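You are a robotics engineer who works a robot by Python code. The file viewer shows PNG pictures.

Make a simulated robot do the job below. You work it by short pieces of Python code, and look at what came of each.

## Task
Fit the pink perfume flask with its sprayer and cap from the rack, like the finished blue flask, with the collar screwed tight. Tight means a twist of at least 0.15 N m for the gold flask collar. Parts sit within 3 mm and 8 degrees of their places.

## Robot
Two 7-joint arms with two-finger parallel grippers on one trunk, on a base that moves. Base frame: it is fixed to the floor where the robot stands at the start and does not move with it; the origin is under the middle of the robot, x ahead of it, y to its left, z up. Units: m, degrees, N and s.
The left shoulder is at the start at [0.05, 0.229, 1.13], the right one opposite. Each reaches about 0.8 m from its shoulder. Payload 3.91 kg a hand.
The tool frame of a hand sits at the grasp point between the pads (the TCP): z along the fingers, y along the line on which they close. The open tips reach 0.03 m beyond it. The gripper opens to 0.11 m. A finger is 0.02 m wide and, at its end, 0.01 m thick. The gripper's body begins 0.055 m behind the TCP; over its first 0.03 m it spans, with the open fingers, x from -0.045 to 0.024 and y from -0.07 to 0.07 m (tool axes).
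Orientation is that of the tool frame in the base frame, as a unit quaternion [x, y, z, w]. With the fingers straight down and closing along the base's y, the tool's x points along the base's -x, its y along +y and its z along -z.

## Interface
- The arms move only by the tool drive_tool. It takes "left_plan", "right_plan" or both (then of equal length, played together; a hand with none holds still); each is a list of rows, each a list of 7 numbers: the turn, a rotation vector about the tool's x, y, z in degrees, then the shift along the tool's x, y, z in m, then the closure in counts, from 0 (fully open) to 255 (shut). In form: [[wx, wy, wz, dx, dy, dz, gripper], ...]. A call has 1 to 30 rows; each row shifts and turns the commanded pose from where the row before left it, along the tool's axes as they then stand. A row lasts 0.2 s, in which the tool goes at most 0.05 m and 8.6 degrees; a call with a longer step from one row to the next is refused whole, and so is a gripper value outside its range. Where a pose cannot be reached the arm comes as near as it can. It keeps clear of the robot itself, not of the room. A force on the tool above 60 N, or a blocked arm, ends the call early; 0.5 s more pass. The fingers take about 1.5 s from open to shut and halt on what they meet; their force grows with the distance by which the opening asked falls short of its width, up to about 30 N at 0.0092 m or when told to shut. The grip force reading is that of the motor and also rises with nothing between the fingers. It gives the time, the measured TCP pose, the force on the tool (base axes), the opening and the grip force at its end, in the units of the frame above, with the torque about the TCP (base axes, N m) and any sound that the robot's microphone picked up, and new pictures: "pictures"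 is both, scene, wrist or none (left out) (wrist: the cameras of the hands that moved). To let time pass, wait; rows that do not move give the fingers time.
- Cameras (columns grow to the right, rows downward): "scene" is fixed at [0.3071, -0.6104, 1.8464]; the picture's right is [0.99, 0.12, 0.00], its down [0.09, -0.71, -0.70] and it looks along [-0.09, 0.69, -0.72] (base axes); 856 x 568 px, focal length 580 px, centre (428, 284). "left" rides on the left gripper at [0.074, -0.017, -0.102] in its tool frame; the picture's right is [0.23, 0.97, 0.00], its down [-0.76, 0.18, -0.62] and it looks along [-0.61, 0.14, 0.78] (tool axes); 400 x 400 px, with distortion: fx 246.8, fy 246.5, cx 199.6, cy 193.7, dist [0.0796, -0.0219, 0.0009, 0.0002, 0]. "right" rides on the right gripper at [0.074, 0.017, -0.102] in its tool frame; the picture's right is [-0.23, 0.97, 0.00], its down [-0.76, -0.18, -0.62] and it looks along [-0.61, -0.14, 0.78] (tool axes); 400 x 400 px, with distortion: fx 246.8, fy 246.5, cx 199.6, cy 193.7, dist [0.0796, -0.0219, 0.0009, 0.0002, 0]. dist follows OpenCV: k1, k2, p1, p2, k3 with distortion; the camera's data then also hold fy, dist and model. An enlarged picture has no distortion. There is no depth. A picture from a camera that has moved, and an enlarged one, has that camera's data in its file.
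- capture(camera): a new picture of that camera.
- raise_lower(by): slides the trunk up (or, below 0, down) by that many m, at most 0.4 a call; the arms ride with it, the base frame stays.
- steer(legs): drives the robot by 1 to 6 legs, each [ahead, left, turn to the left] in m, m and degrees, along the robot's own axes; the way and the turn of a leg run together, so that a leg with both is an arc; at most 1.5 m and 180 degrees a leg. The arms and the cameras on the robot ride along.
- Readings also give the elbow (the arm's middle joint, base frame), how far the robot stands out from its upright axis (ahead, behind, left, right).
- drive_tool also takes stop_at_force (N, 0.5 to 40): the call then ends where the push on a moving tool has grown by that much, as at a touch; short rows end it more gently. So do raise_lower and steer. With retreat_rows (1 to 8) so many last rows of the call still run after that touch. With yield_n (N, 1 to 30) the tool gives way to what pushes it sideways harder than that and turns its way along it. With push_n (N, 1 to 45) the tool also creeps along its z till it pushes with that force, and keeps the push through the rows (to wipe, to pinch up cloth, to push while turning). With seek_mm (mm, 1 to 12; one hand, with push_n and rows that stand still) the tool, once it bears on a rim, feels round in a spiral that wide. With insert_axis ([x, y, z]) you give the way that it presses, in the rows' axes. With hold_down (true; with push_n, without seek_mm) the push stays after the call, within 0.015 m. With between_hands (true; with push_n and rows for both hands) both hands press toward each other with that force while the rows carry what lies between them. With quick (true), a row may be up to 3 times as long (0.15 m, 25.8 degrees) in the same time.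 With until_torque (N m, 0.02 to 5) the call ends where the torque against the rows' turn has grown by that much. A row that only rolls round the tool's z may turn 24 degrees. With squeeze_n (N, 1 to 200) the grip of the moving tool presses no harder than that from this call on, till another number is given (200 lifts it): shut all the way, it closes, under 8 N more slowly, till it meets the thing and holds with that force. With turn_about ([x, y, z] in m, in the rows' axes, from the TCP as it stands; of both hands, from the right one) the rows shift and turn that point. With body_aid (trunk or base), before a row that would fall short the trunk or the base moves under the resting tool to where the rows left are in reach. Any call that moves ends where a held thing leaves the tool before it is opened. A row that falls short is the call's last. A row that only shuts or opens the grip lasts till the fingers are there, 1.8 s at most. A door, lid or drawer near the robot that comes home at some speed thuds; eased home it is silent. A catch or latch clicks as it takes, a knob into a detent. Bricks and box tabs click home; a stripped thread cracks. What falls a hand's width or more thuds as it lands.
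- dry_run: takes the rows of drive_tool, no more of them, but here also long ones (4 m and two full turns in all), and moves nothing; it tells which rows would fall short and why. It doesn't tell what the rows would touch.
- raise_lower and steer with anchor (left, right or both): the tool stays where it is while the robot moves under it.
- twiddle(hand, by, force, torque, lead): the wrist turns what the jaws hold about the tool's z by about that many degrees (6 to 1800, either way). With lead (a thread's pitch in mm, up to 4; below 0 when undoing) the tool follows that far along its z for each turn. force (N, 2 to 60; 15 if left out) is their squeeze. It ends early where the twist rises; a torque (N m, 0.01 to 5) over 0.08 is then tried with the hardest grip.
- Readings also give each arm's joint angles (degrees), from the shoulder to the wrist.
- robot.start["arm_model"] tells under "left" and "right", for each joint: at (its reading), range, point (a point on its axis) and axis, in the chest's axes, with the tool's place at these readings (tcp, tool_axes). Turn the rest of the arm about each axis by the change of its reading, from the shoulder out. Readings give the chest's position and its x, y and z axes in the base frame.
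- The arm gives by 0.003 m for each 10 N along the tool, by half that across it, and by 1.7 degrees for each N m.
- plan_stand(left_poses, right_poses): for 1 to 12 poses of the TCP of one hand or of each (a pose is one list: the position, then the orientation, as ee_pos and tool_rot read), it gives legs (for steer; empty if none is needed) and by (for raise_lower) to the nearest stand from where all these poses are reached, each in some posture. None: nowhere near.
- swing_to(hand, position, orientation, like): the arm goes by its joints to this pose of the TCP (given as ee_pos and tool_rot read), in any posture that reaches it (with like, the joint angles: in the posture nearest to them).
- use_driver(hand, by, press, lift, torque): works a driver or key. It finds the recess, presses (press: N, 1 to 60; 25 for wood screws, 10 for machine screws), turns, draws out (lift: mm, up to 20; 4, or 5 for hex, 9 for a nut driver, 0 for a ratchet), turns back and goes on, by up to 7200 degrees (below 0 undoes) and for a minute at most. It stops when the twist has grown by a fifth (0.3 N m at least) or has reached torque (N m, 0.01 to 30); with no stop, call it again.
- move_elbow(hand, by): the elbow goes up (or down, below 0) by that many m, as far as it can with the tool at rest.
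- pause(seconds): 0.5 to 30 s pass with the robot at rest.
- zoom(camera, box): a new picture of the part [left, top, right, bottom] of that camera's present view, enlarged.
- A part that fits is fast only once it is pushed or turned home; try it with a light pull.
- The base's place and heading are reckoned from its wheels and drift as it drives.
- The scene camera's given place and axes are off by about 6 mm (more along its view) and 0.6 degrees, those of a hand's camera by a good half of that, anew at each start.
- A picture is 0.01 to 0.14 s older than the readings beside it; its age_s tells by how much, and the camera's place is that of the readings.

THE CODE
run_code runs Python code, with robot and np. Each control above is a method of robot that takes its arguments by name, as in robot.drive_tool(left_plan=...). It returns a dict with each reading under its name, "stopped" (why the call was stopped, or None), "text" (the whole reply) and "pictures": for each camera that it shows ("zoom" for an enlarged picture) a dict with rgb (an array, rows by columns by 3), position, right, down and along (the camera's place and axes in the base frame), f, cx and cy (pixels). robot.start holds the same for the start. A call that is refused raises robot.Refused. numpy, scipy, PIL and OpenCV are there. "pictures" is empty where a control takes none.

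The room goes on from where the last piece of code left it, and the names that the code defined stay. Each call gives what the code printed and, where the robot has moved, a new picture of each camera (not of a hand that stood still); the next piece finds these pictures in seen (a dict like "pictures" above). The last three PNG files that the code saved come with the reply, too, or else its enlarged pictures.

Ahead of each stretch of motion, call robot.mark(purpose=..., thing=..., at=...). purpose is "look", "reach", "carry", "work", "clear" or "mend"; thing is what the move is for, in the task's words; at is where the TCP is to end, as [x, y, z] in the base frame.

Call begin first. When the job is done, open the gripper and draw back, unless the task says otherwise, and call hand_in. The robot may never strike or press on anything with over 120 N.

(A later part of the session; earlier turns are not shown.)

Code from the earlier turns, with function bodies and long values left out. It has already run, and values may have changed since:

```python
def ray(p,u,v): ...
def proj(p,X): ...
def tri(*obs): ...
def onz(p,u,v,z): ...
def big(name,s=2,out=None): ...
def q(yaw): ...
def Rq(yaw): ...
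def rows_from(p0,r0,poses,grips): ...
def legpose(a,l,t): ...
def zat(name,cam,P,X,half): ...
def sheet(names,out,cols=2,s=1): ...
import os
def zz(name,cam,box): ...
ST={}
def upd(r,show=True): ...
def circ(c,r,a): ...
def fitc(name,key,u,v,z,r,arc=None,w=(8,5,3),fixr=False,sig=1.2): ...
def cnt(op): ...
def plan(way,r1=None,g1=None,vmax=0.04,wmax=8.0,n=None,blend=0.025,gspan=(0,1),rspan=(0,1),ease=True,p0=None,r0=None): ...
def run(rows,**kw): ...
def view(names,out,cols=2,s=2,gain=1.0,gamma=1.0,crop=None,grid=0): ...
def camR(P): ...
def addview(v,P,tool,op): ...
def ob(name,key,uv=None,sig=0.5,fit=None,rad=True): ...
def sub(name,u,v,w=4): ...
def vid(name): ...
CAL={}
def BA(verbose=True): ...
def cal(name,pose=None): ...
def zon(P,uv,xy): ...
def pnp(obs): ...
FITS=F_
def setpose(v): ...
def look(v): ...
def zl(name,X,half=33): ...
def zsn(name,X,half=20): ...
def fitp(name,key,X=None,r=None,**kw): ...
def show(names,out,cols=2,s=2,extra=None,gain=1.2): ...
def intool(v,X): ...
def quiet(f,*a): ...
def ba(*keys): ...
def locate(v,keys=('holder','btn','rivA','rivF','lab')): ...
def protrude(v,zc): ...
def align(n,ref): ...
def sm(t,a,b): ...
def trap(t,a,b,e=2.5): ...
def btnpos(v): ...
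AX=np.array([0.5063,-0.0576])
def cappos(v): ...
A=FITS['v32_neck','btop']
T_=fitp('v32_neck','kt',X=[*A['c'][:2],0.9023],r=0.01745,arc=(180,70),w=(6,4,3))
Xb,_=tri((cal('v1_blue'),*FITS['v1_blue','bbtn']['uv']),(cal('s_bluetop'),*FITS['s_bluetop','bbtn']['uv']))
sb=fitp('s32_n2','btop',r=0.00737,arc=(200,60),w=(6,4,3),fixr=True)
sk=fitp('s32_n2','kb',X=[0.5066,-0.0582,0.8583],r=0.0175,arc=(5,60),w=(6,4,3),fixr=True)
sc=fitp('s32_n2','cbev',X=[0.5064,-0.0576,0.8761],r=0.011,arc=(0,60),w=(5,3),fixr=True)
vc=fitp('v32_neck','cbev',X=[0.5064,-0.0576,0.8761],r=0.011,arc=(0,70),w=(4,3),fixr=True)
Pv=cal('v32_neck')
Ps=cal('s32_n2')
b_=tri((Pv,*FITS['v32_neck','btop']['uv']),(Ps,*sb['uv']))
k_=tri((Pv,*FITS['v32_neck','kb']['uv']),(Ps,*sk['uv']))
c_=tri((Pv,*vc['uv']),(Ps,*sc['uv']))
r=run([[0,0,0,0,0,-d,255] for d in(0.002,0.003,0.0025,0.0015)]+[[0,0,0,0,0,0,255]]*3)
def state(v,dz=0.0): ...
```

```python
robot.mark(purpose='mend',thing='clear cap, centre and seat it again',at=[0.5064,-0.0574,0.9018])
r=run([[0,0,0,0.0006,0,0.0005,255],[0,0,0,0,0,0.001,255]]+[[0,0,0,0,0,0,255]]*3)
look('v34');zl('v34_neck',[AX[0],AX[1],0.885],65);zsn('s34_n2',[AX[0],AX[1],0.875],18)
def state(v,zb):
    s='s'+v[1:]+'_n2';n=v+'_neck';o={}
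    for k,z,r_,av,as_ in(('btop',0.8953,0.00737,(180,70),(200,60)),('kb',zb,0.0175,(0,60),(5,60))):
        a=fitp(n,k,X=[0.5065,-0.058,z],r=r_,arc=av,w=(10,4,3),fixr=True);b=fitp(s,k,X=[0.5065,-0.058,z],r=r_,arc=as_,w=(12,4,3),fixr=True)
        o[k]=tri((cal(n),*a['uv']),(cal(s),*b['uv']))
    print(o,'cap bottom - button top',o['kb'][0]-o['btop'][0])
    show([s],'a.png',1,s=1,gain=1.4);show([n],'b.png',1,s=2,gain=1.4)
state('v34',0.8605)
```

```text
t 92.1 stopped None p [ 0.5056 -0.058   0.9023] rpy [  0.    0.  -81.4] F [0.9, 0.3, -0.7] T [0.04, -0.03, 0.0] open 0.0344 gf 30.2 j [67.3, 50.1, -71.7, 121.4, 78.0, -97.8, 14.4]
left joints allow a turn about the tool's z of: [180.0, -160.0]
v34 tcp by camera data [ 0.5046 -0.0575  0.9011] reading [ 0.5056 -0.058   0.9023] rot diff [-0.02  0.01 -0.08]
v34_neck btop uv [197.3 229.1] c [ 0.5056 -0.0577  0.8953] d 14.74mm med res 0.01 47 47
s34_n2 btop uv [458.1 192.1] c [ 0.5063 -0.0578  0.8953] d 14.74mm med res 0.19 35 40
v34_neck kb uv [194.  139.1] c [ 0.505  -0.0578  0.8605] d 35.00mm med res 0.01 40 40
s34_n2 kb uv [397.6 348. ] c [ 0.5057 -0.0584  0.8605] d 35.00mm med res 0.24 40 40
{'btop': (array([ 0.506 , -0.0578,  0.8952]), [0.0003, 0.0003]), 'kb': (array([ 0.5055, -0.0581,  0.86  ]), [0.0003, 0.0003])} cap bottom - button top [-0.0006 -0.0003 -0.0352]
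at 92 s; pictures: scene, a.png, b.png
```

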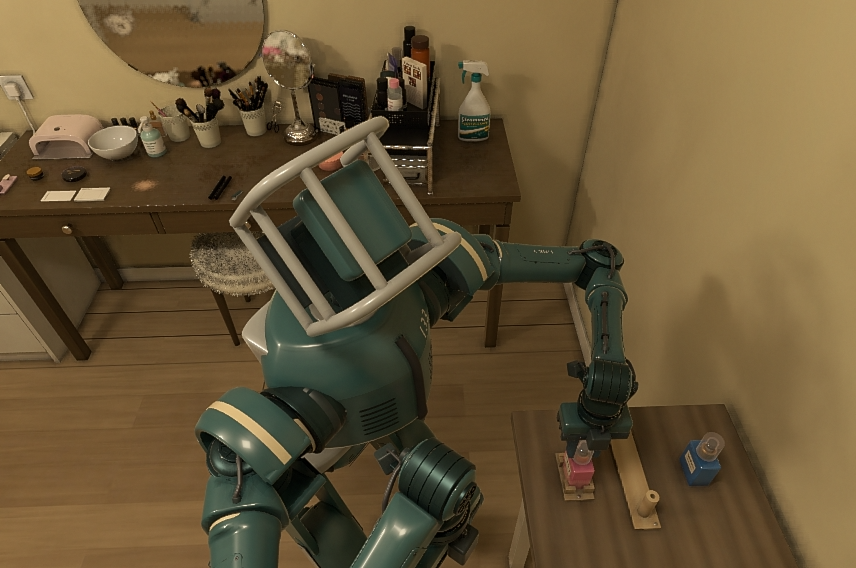

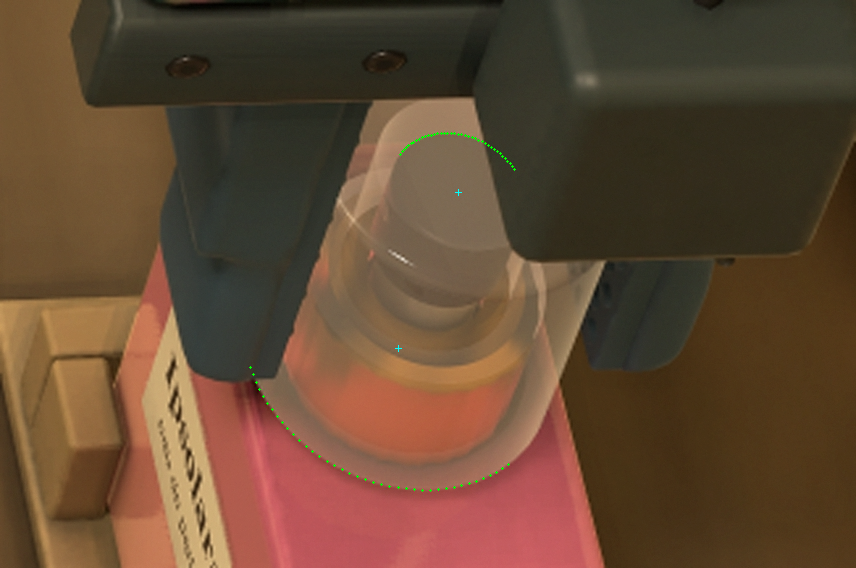

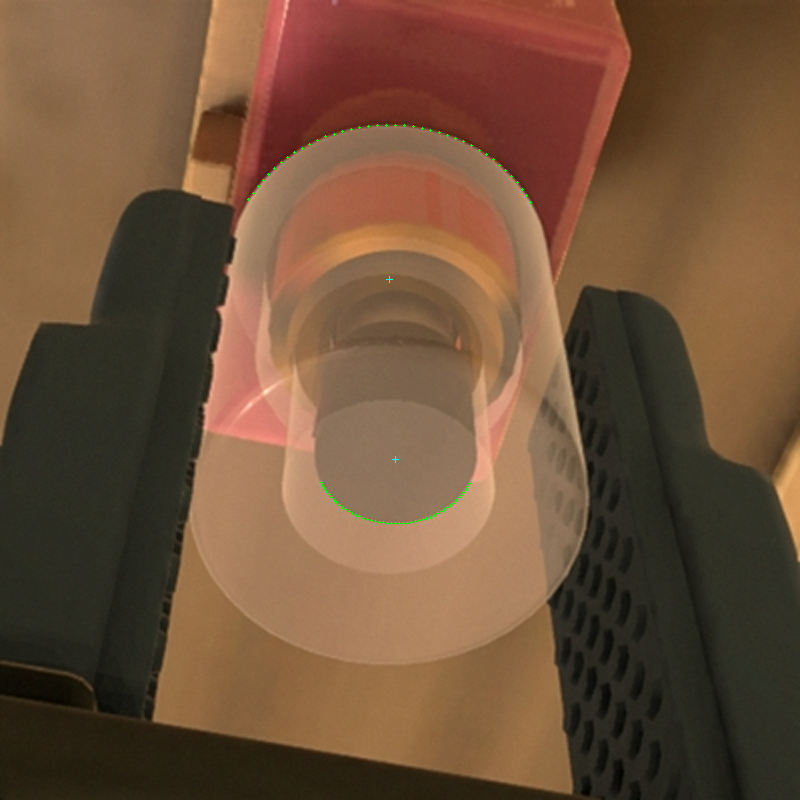

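```python
d=ST['r'].inv().apply([0.0005,0.0003,0])
robot.mark(purpose='mend',thing='press the clear cap home',at=[0.5064,-0.0576,0.9003])
r=run([[0,0,0,float(d[0]),float(d[1]),0.001,255]]+[[0,0,0,0,0,0,255]]*9,push_n=28)
look('v35');zl('v35_neck',[AX[0],AX[1],0.885],65);zsn('s35_n2',[AX[0],AX[1],0.875],18)
state('v35',0.8583)
```

```text
t 94.4 stopped None p [ 0.5067 -0.0562  0.9009] rpy [  0.15  -0.17 -81.56] F [-1.1, 5.5, 26.9] T [0.17, 0.12, 0.02] open 0.0344 gf 30.3 j [66.9, 50.2, -71.7, 121.2, 77.5, -97.5, 14.0]
left joints allow a turn about the tool's z of: [180.0, -160.0]
heard: snap
v35 tcp by camera data [ 0.5058 -0.0579  0.8993] reading [ 0.5067 -0.0562  0.9009] rot diff [ 0.06 -0.01  0.11]
v35_neck btop uv [201.9 229.2] c [ 0.5066 -0.0573  0.8953] d 14.74mm med res 0.01 47 47
s35_n2 btop uv [459.4 193. ] c [ 0.5065 -0.0579  0.8953] d 14.74mm med res 0.21 37 40
v35_neck kb uv [199.7 132.5] c [ 0.5063 -0.0574  0.8583] d 35.00mm med res 0.04 40 40
s35_n2 kb uv [397.6 354.5] c [ 0.5061 -0.058   0.8583] d 35.00mm med res 0.23 40 40
{'btop': (array([ 0.5067, -0.0576,  0.8948]), [0.0001, 0.0001]), 'kb': (array([ 0.5063, -0.0576,  0.8577]), [0.0001, 0.0001])} cap bottom - button top [-0.0004 -0.     -0.0371]
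at 94 s; pictures: scene, a.png, b.png
```

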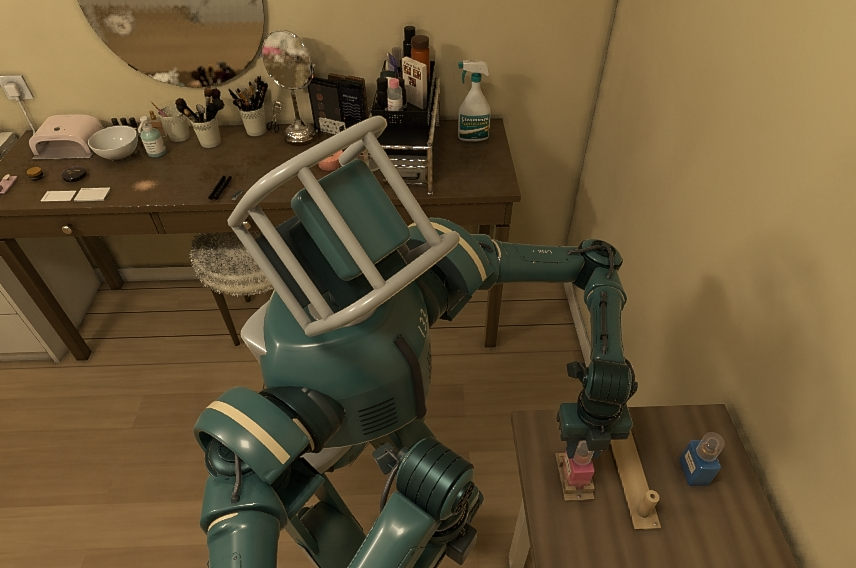

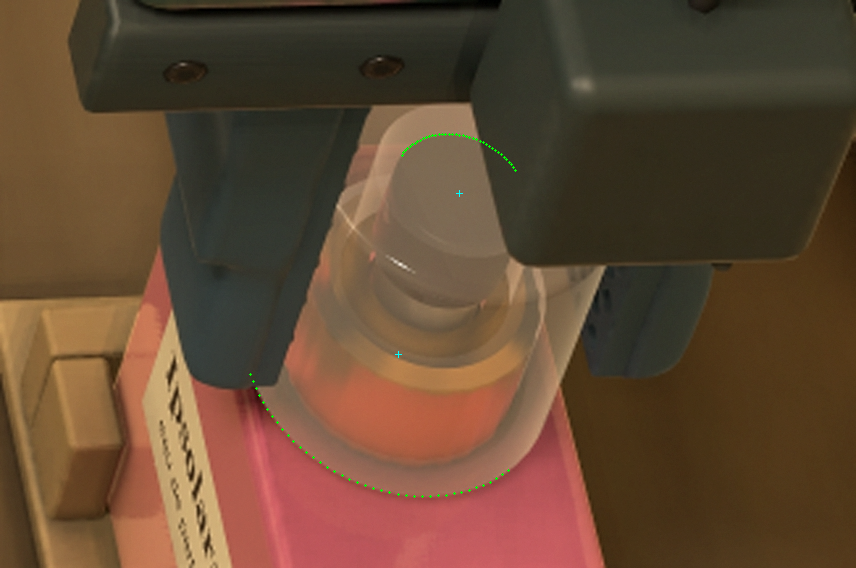

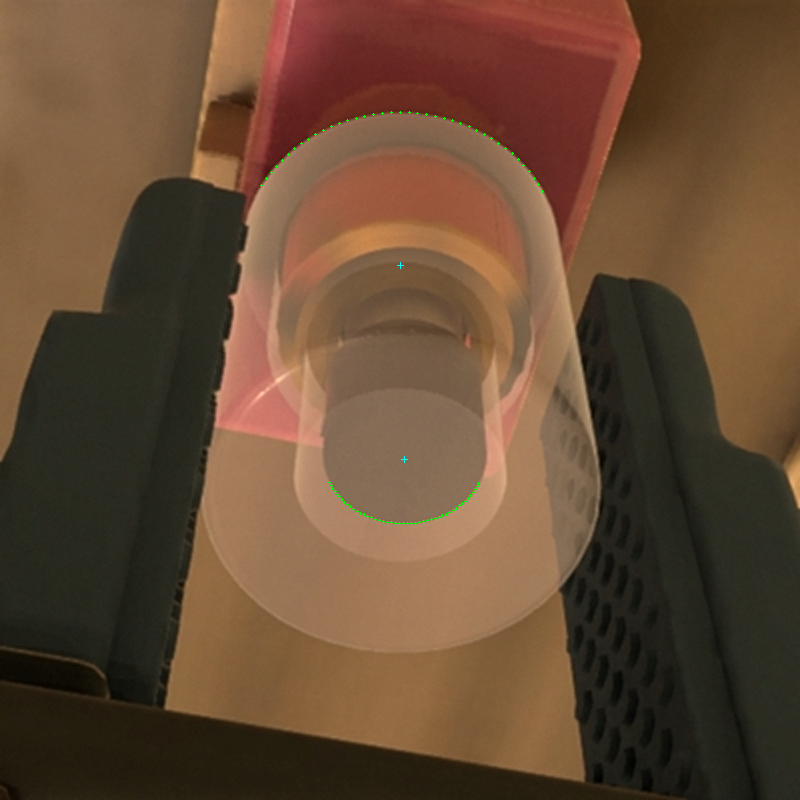

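```python
for f in('a.png','b.png'):os.remove(f)
robot.mark(purpose='clear',thing='clear cap on the pink flask',at=[0.49,0.0,1.02])
g=cnt(0.055)
r=run([[0,0,0,0,0,-0.005,255],[0,0,0,0,0,-0.004,255],[0,0,0,0,0,0,g]])
p0=ST['p'].copy();tgt=[0.49,0.0,1.02]
rows=plan([[p0[0],p0[1],0.985],tgt],None,0,vmax=0.035,blend=0.03,gspan=(0.2,1))
r=run(rows)
look('v36');zl('v36_neck',[AX[0],AX[1],0.87],40);zsn('s36_n2',[AX[0],AX[1],0.86],30);zsn('s36_blue',[0.7342,-0.0206,0.856],30)
view(['s36_n2','s36_blue'],'a.png',2,s=1,gain=1.4);view(['v36_neck'],'b.png',1,s=2,gain=1.3)
```

```text
t 95.3 stopped None p [ 0.5038 -0.0572  0.8967] rpy [ -0.06   0.25 -81.4 ] F [-0.1, 0.0, -1.0] T [-0.04, -0.04, 0.02] open 0.0545 gf 0.0 j [66.7, 50.0, -72.0, 121.3, 77.3, -97.7, 14.2]
left joints allow a turn about the tool's z of: [180.0, -160.0]
t 97.0 stopped None p [ 0.4939 -0.0007  1.0199] rpy [  0.24  -0.1  -81.49] F [0.9, -0.3, 0.0] T [0.0, 0.0, 0.02] open 0.1097 gf 0.1 j [83.9, 61.0, -66.7, 128.9, 99.0, -105.8, 14.7]
left joints allow a turn about the tool's z of: [180.0, -160.0]
v36 tcp by camera data [ 0.4922 -0.0004  1.0197] reading [ 0.4939 -0.0007  1.0199] rot diff [ 0.07  0.05 -0.1 ]
at 97 s; pictures: scene, left, a.png, b.png
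```

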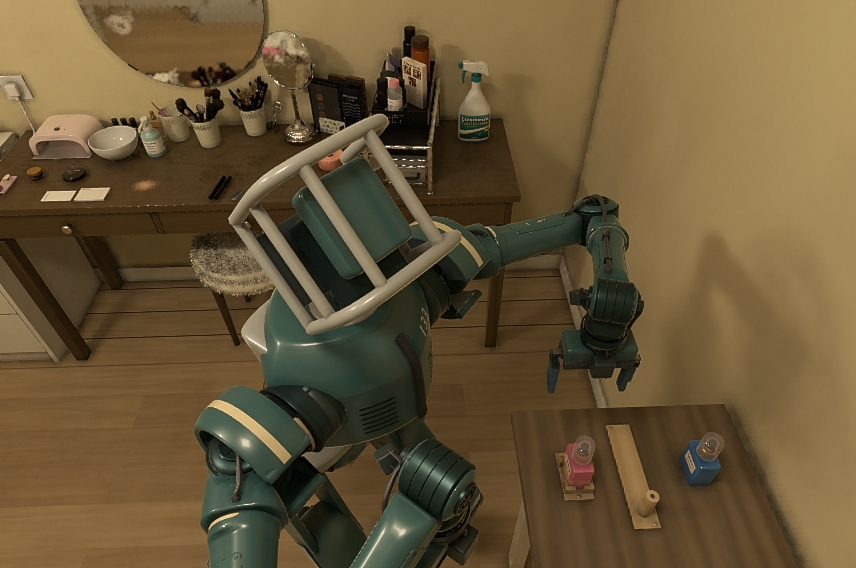

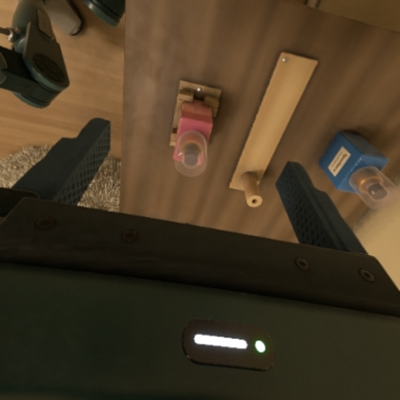

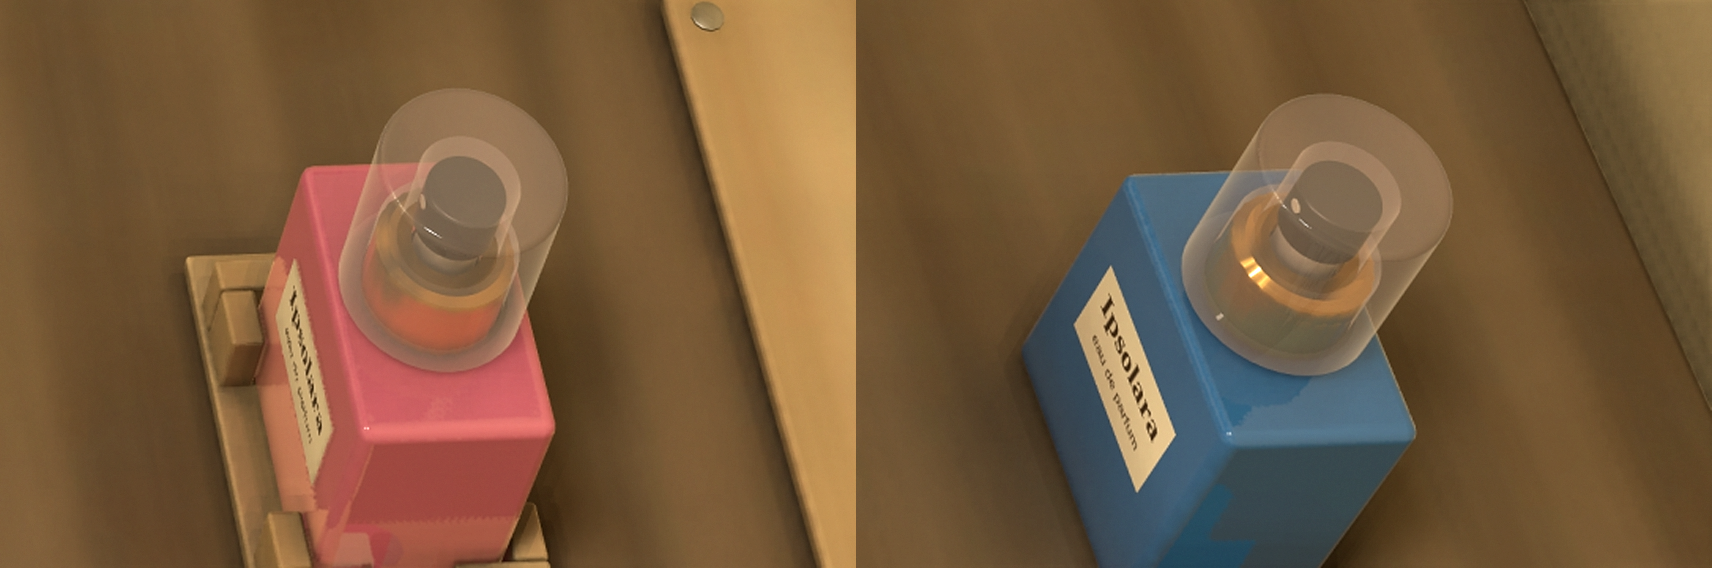

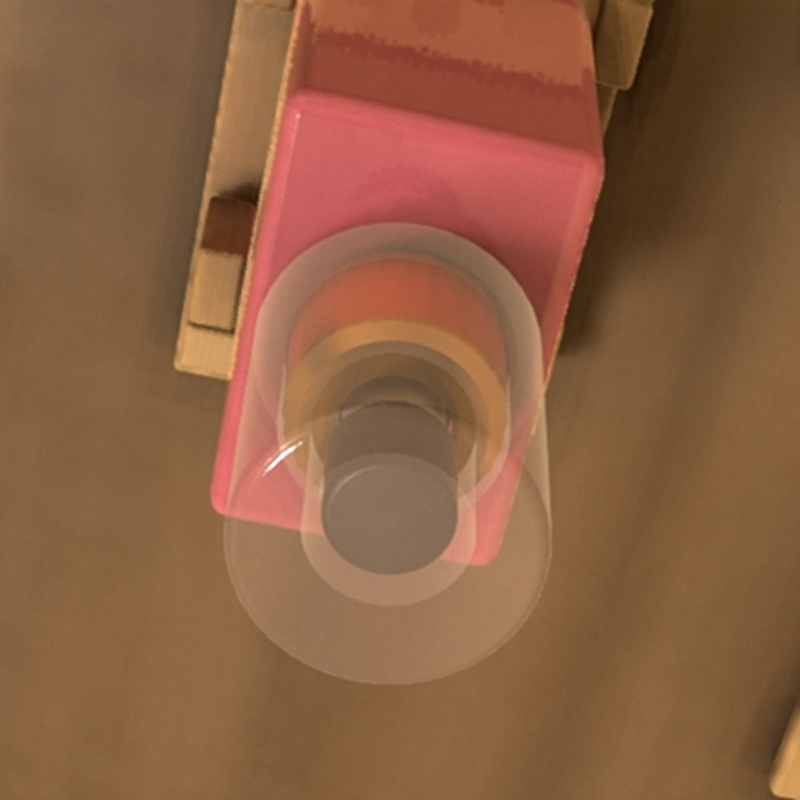

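```python
for f in('a.png','b.png'):os.remove(f)
o={}
for k,z,r_,av in(('btop',0.8953,0.00737,(180,80)),('kb',0.8583,0.0175,(0,60)),('kt',0.9023,0.01745,(180,80)),('cb',0.876,0.011,(0,60))):
    a=fitp('v36_neck',k,X=[0.5064,-0.0576,z],r=r_,arc=av,w=(6,4,3) if k!='cb' else (4,3),fixr=True);b=fitp('s36_n2',k,X=[0.5064,-0.0576,z],r=r_,arc=av,w=(4,3),fixr=True)
    o[k]=tri((cal('v36_neck'),*a['uv']),(cal('s36_n2'),*b['uv']))[0]
for k in o:print(k,o[k],o[k]-o['btop'])
print('blue: cap top +0.0071, cap bottom -0.0368, collar top -0.0196')
```

```text
v36_neck btop uv [194.1 257.9] c [ 0.5063 -0.0585  0.8953] d 14.74mm med res 0.01 54 54
s36_n2 btop uv [465.7 191.2] c [ 0.5065 -0.0579  0.8953] d 14.74mm med res 0.01 54 54
v36_neck kb uv [198.3 179.2] c [ 0.5063 -0.0585  0.8583] d 35.00mm med res 0.01 40 40
s36_n2 kb uv [430.5 286.5] c [ 0.5065 -0.0575  0.8583] d 35.00mm med res 0.02 40 40
v36_neck kt uv [193.3 274. ] c [ 0.5062 -0.0584  0.9023] d 34.90mm med res 0.03 54 54
s36_n2 kt uv [472.1 171.6] c [ 0.5064 -0.0577  0.9023] d 34.90mm med res 0.03 54 54
v36_neck cb uv [196.5 213.6] c [ 0.5062 -0.0582  0.876 ] d 22.00mm med res 0.05 37 40
s36_n2 cb uv [446.2 242.7] c [ 0.5063 -0.0579  0.876 ] d 22.00mm med res 0.10 39 40
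btop [ 0.5062 -0.0582  0.8959] [0. 0. 0.]
kb [ 0.5062 -0.058   0.8592] [-0.      0.0002 -0.0367]
kt [ 0.5062 -0.058   0.9029] [-0.0001  0.0002  0.007 ]
cb [ 0.5062 -0.0581  0.8762] [-0.0001  0.0001 -0.0197]
blue: cap top +0.0071, cap bottom -0.0368, collar top -0.0196
at 97 s; pictures: none, as the robot has not moved
```

Request:
hand_in()

```text
Handed in.
```

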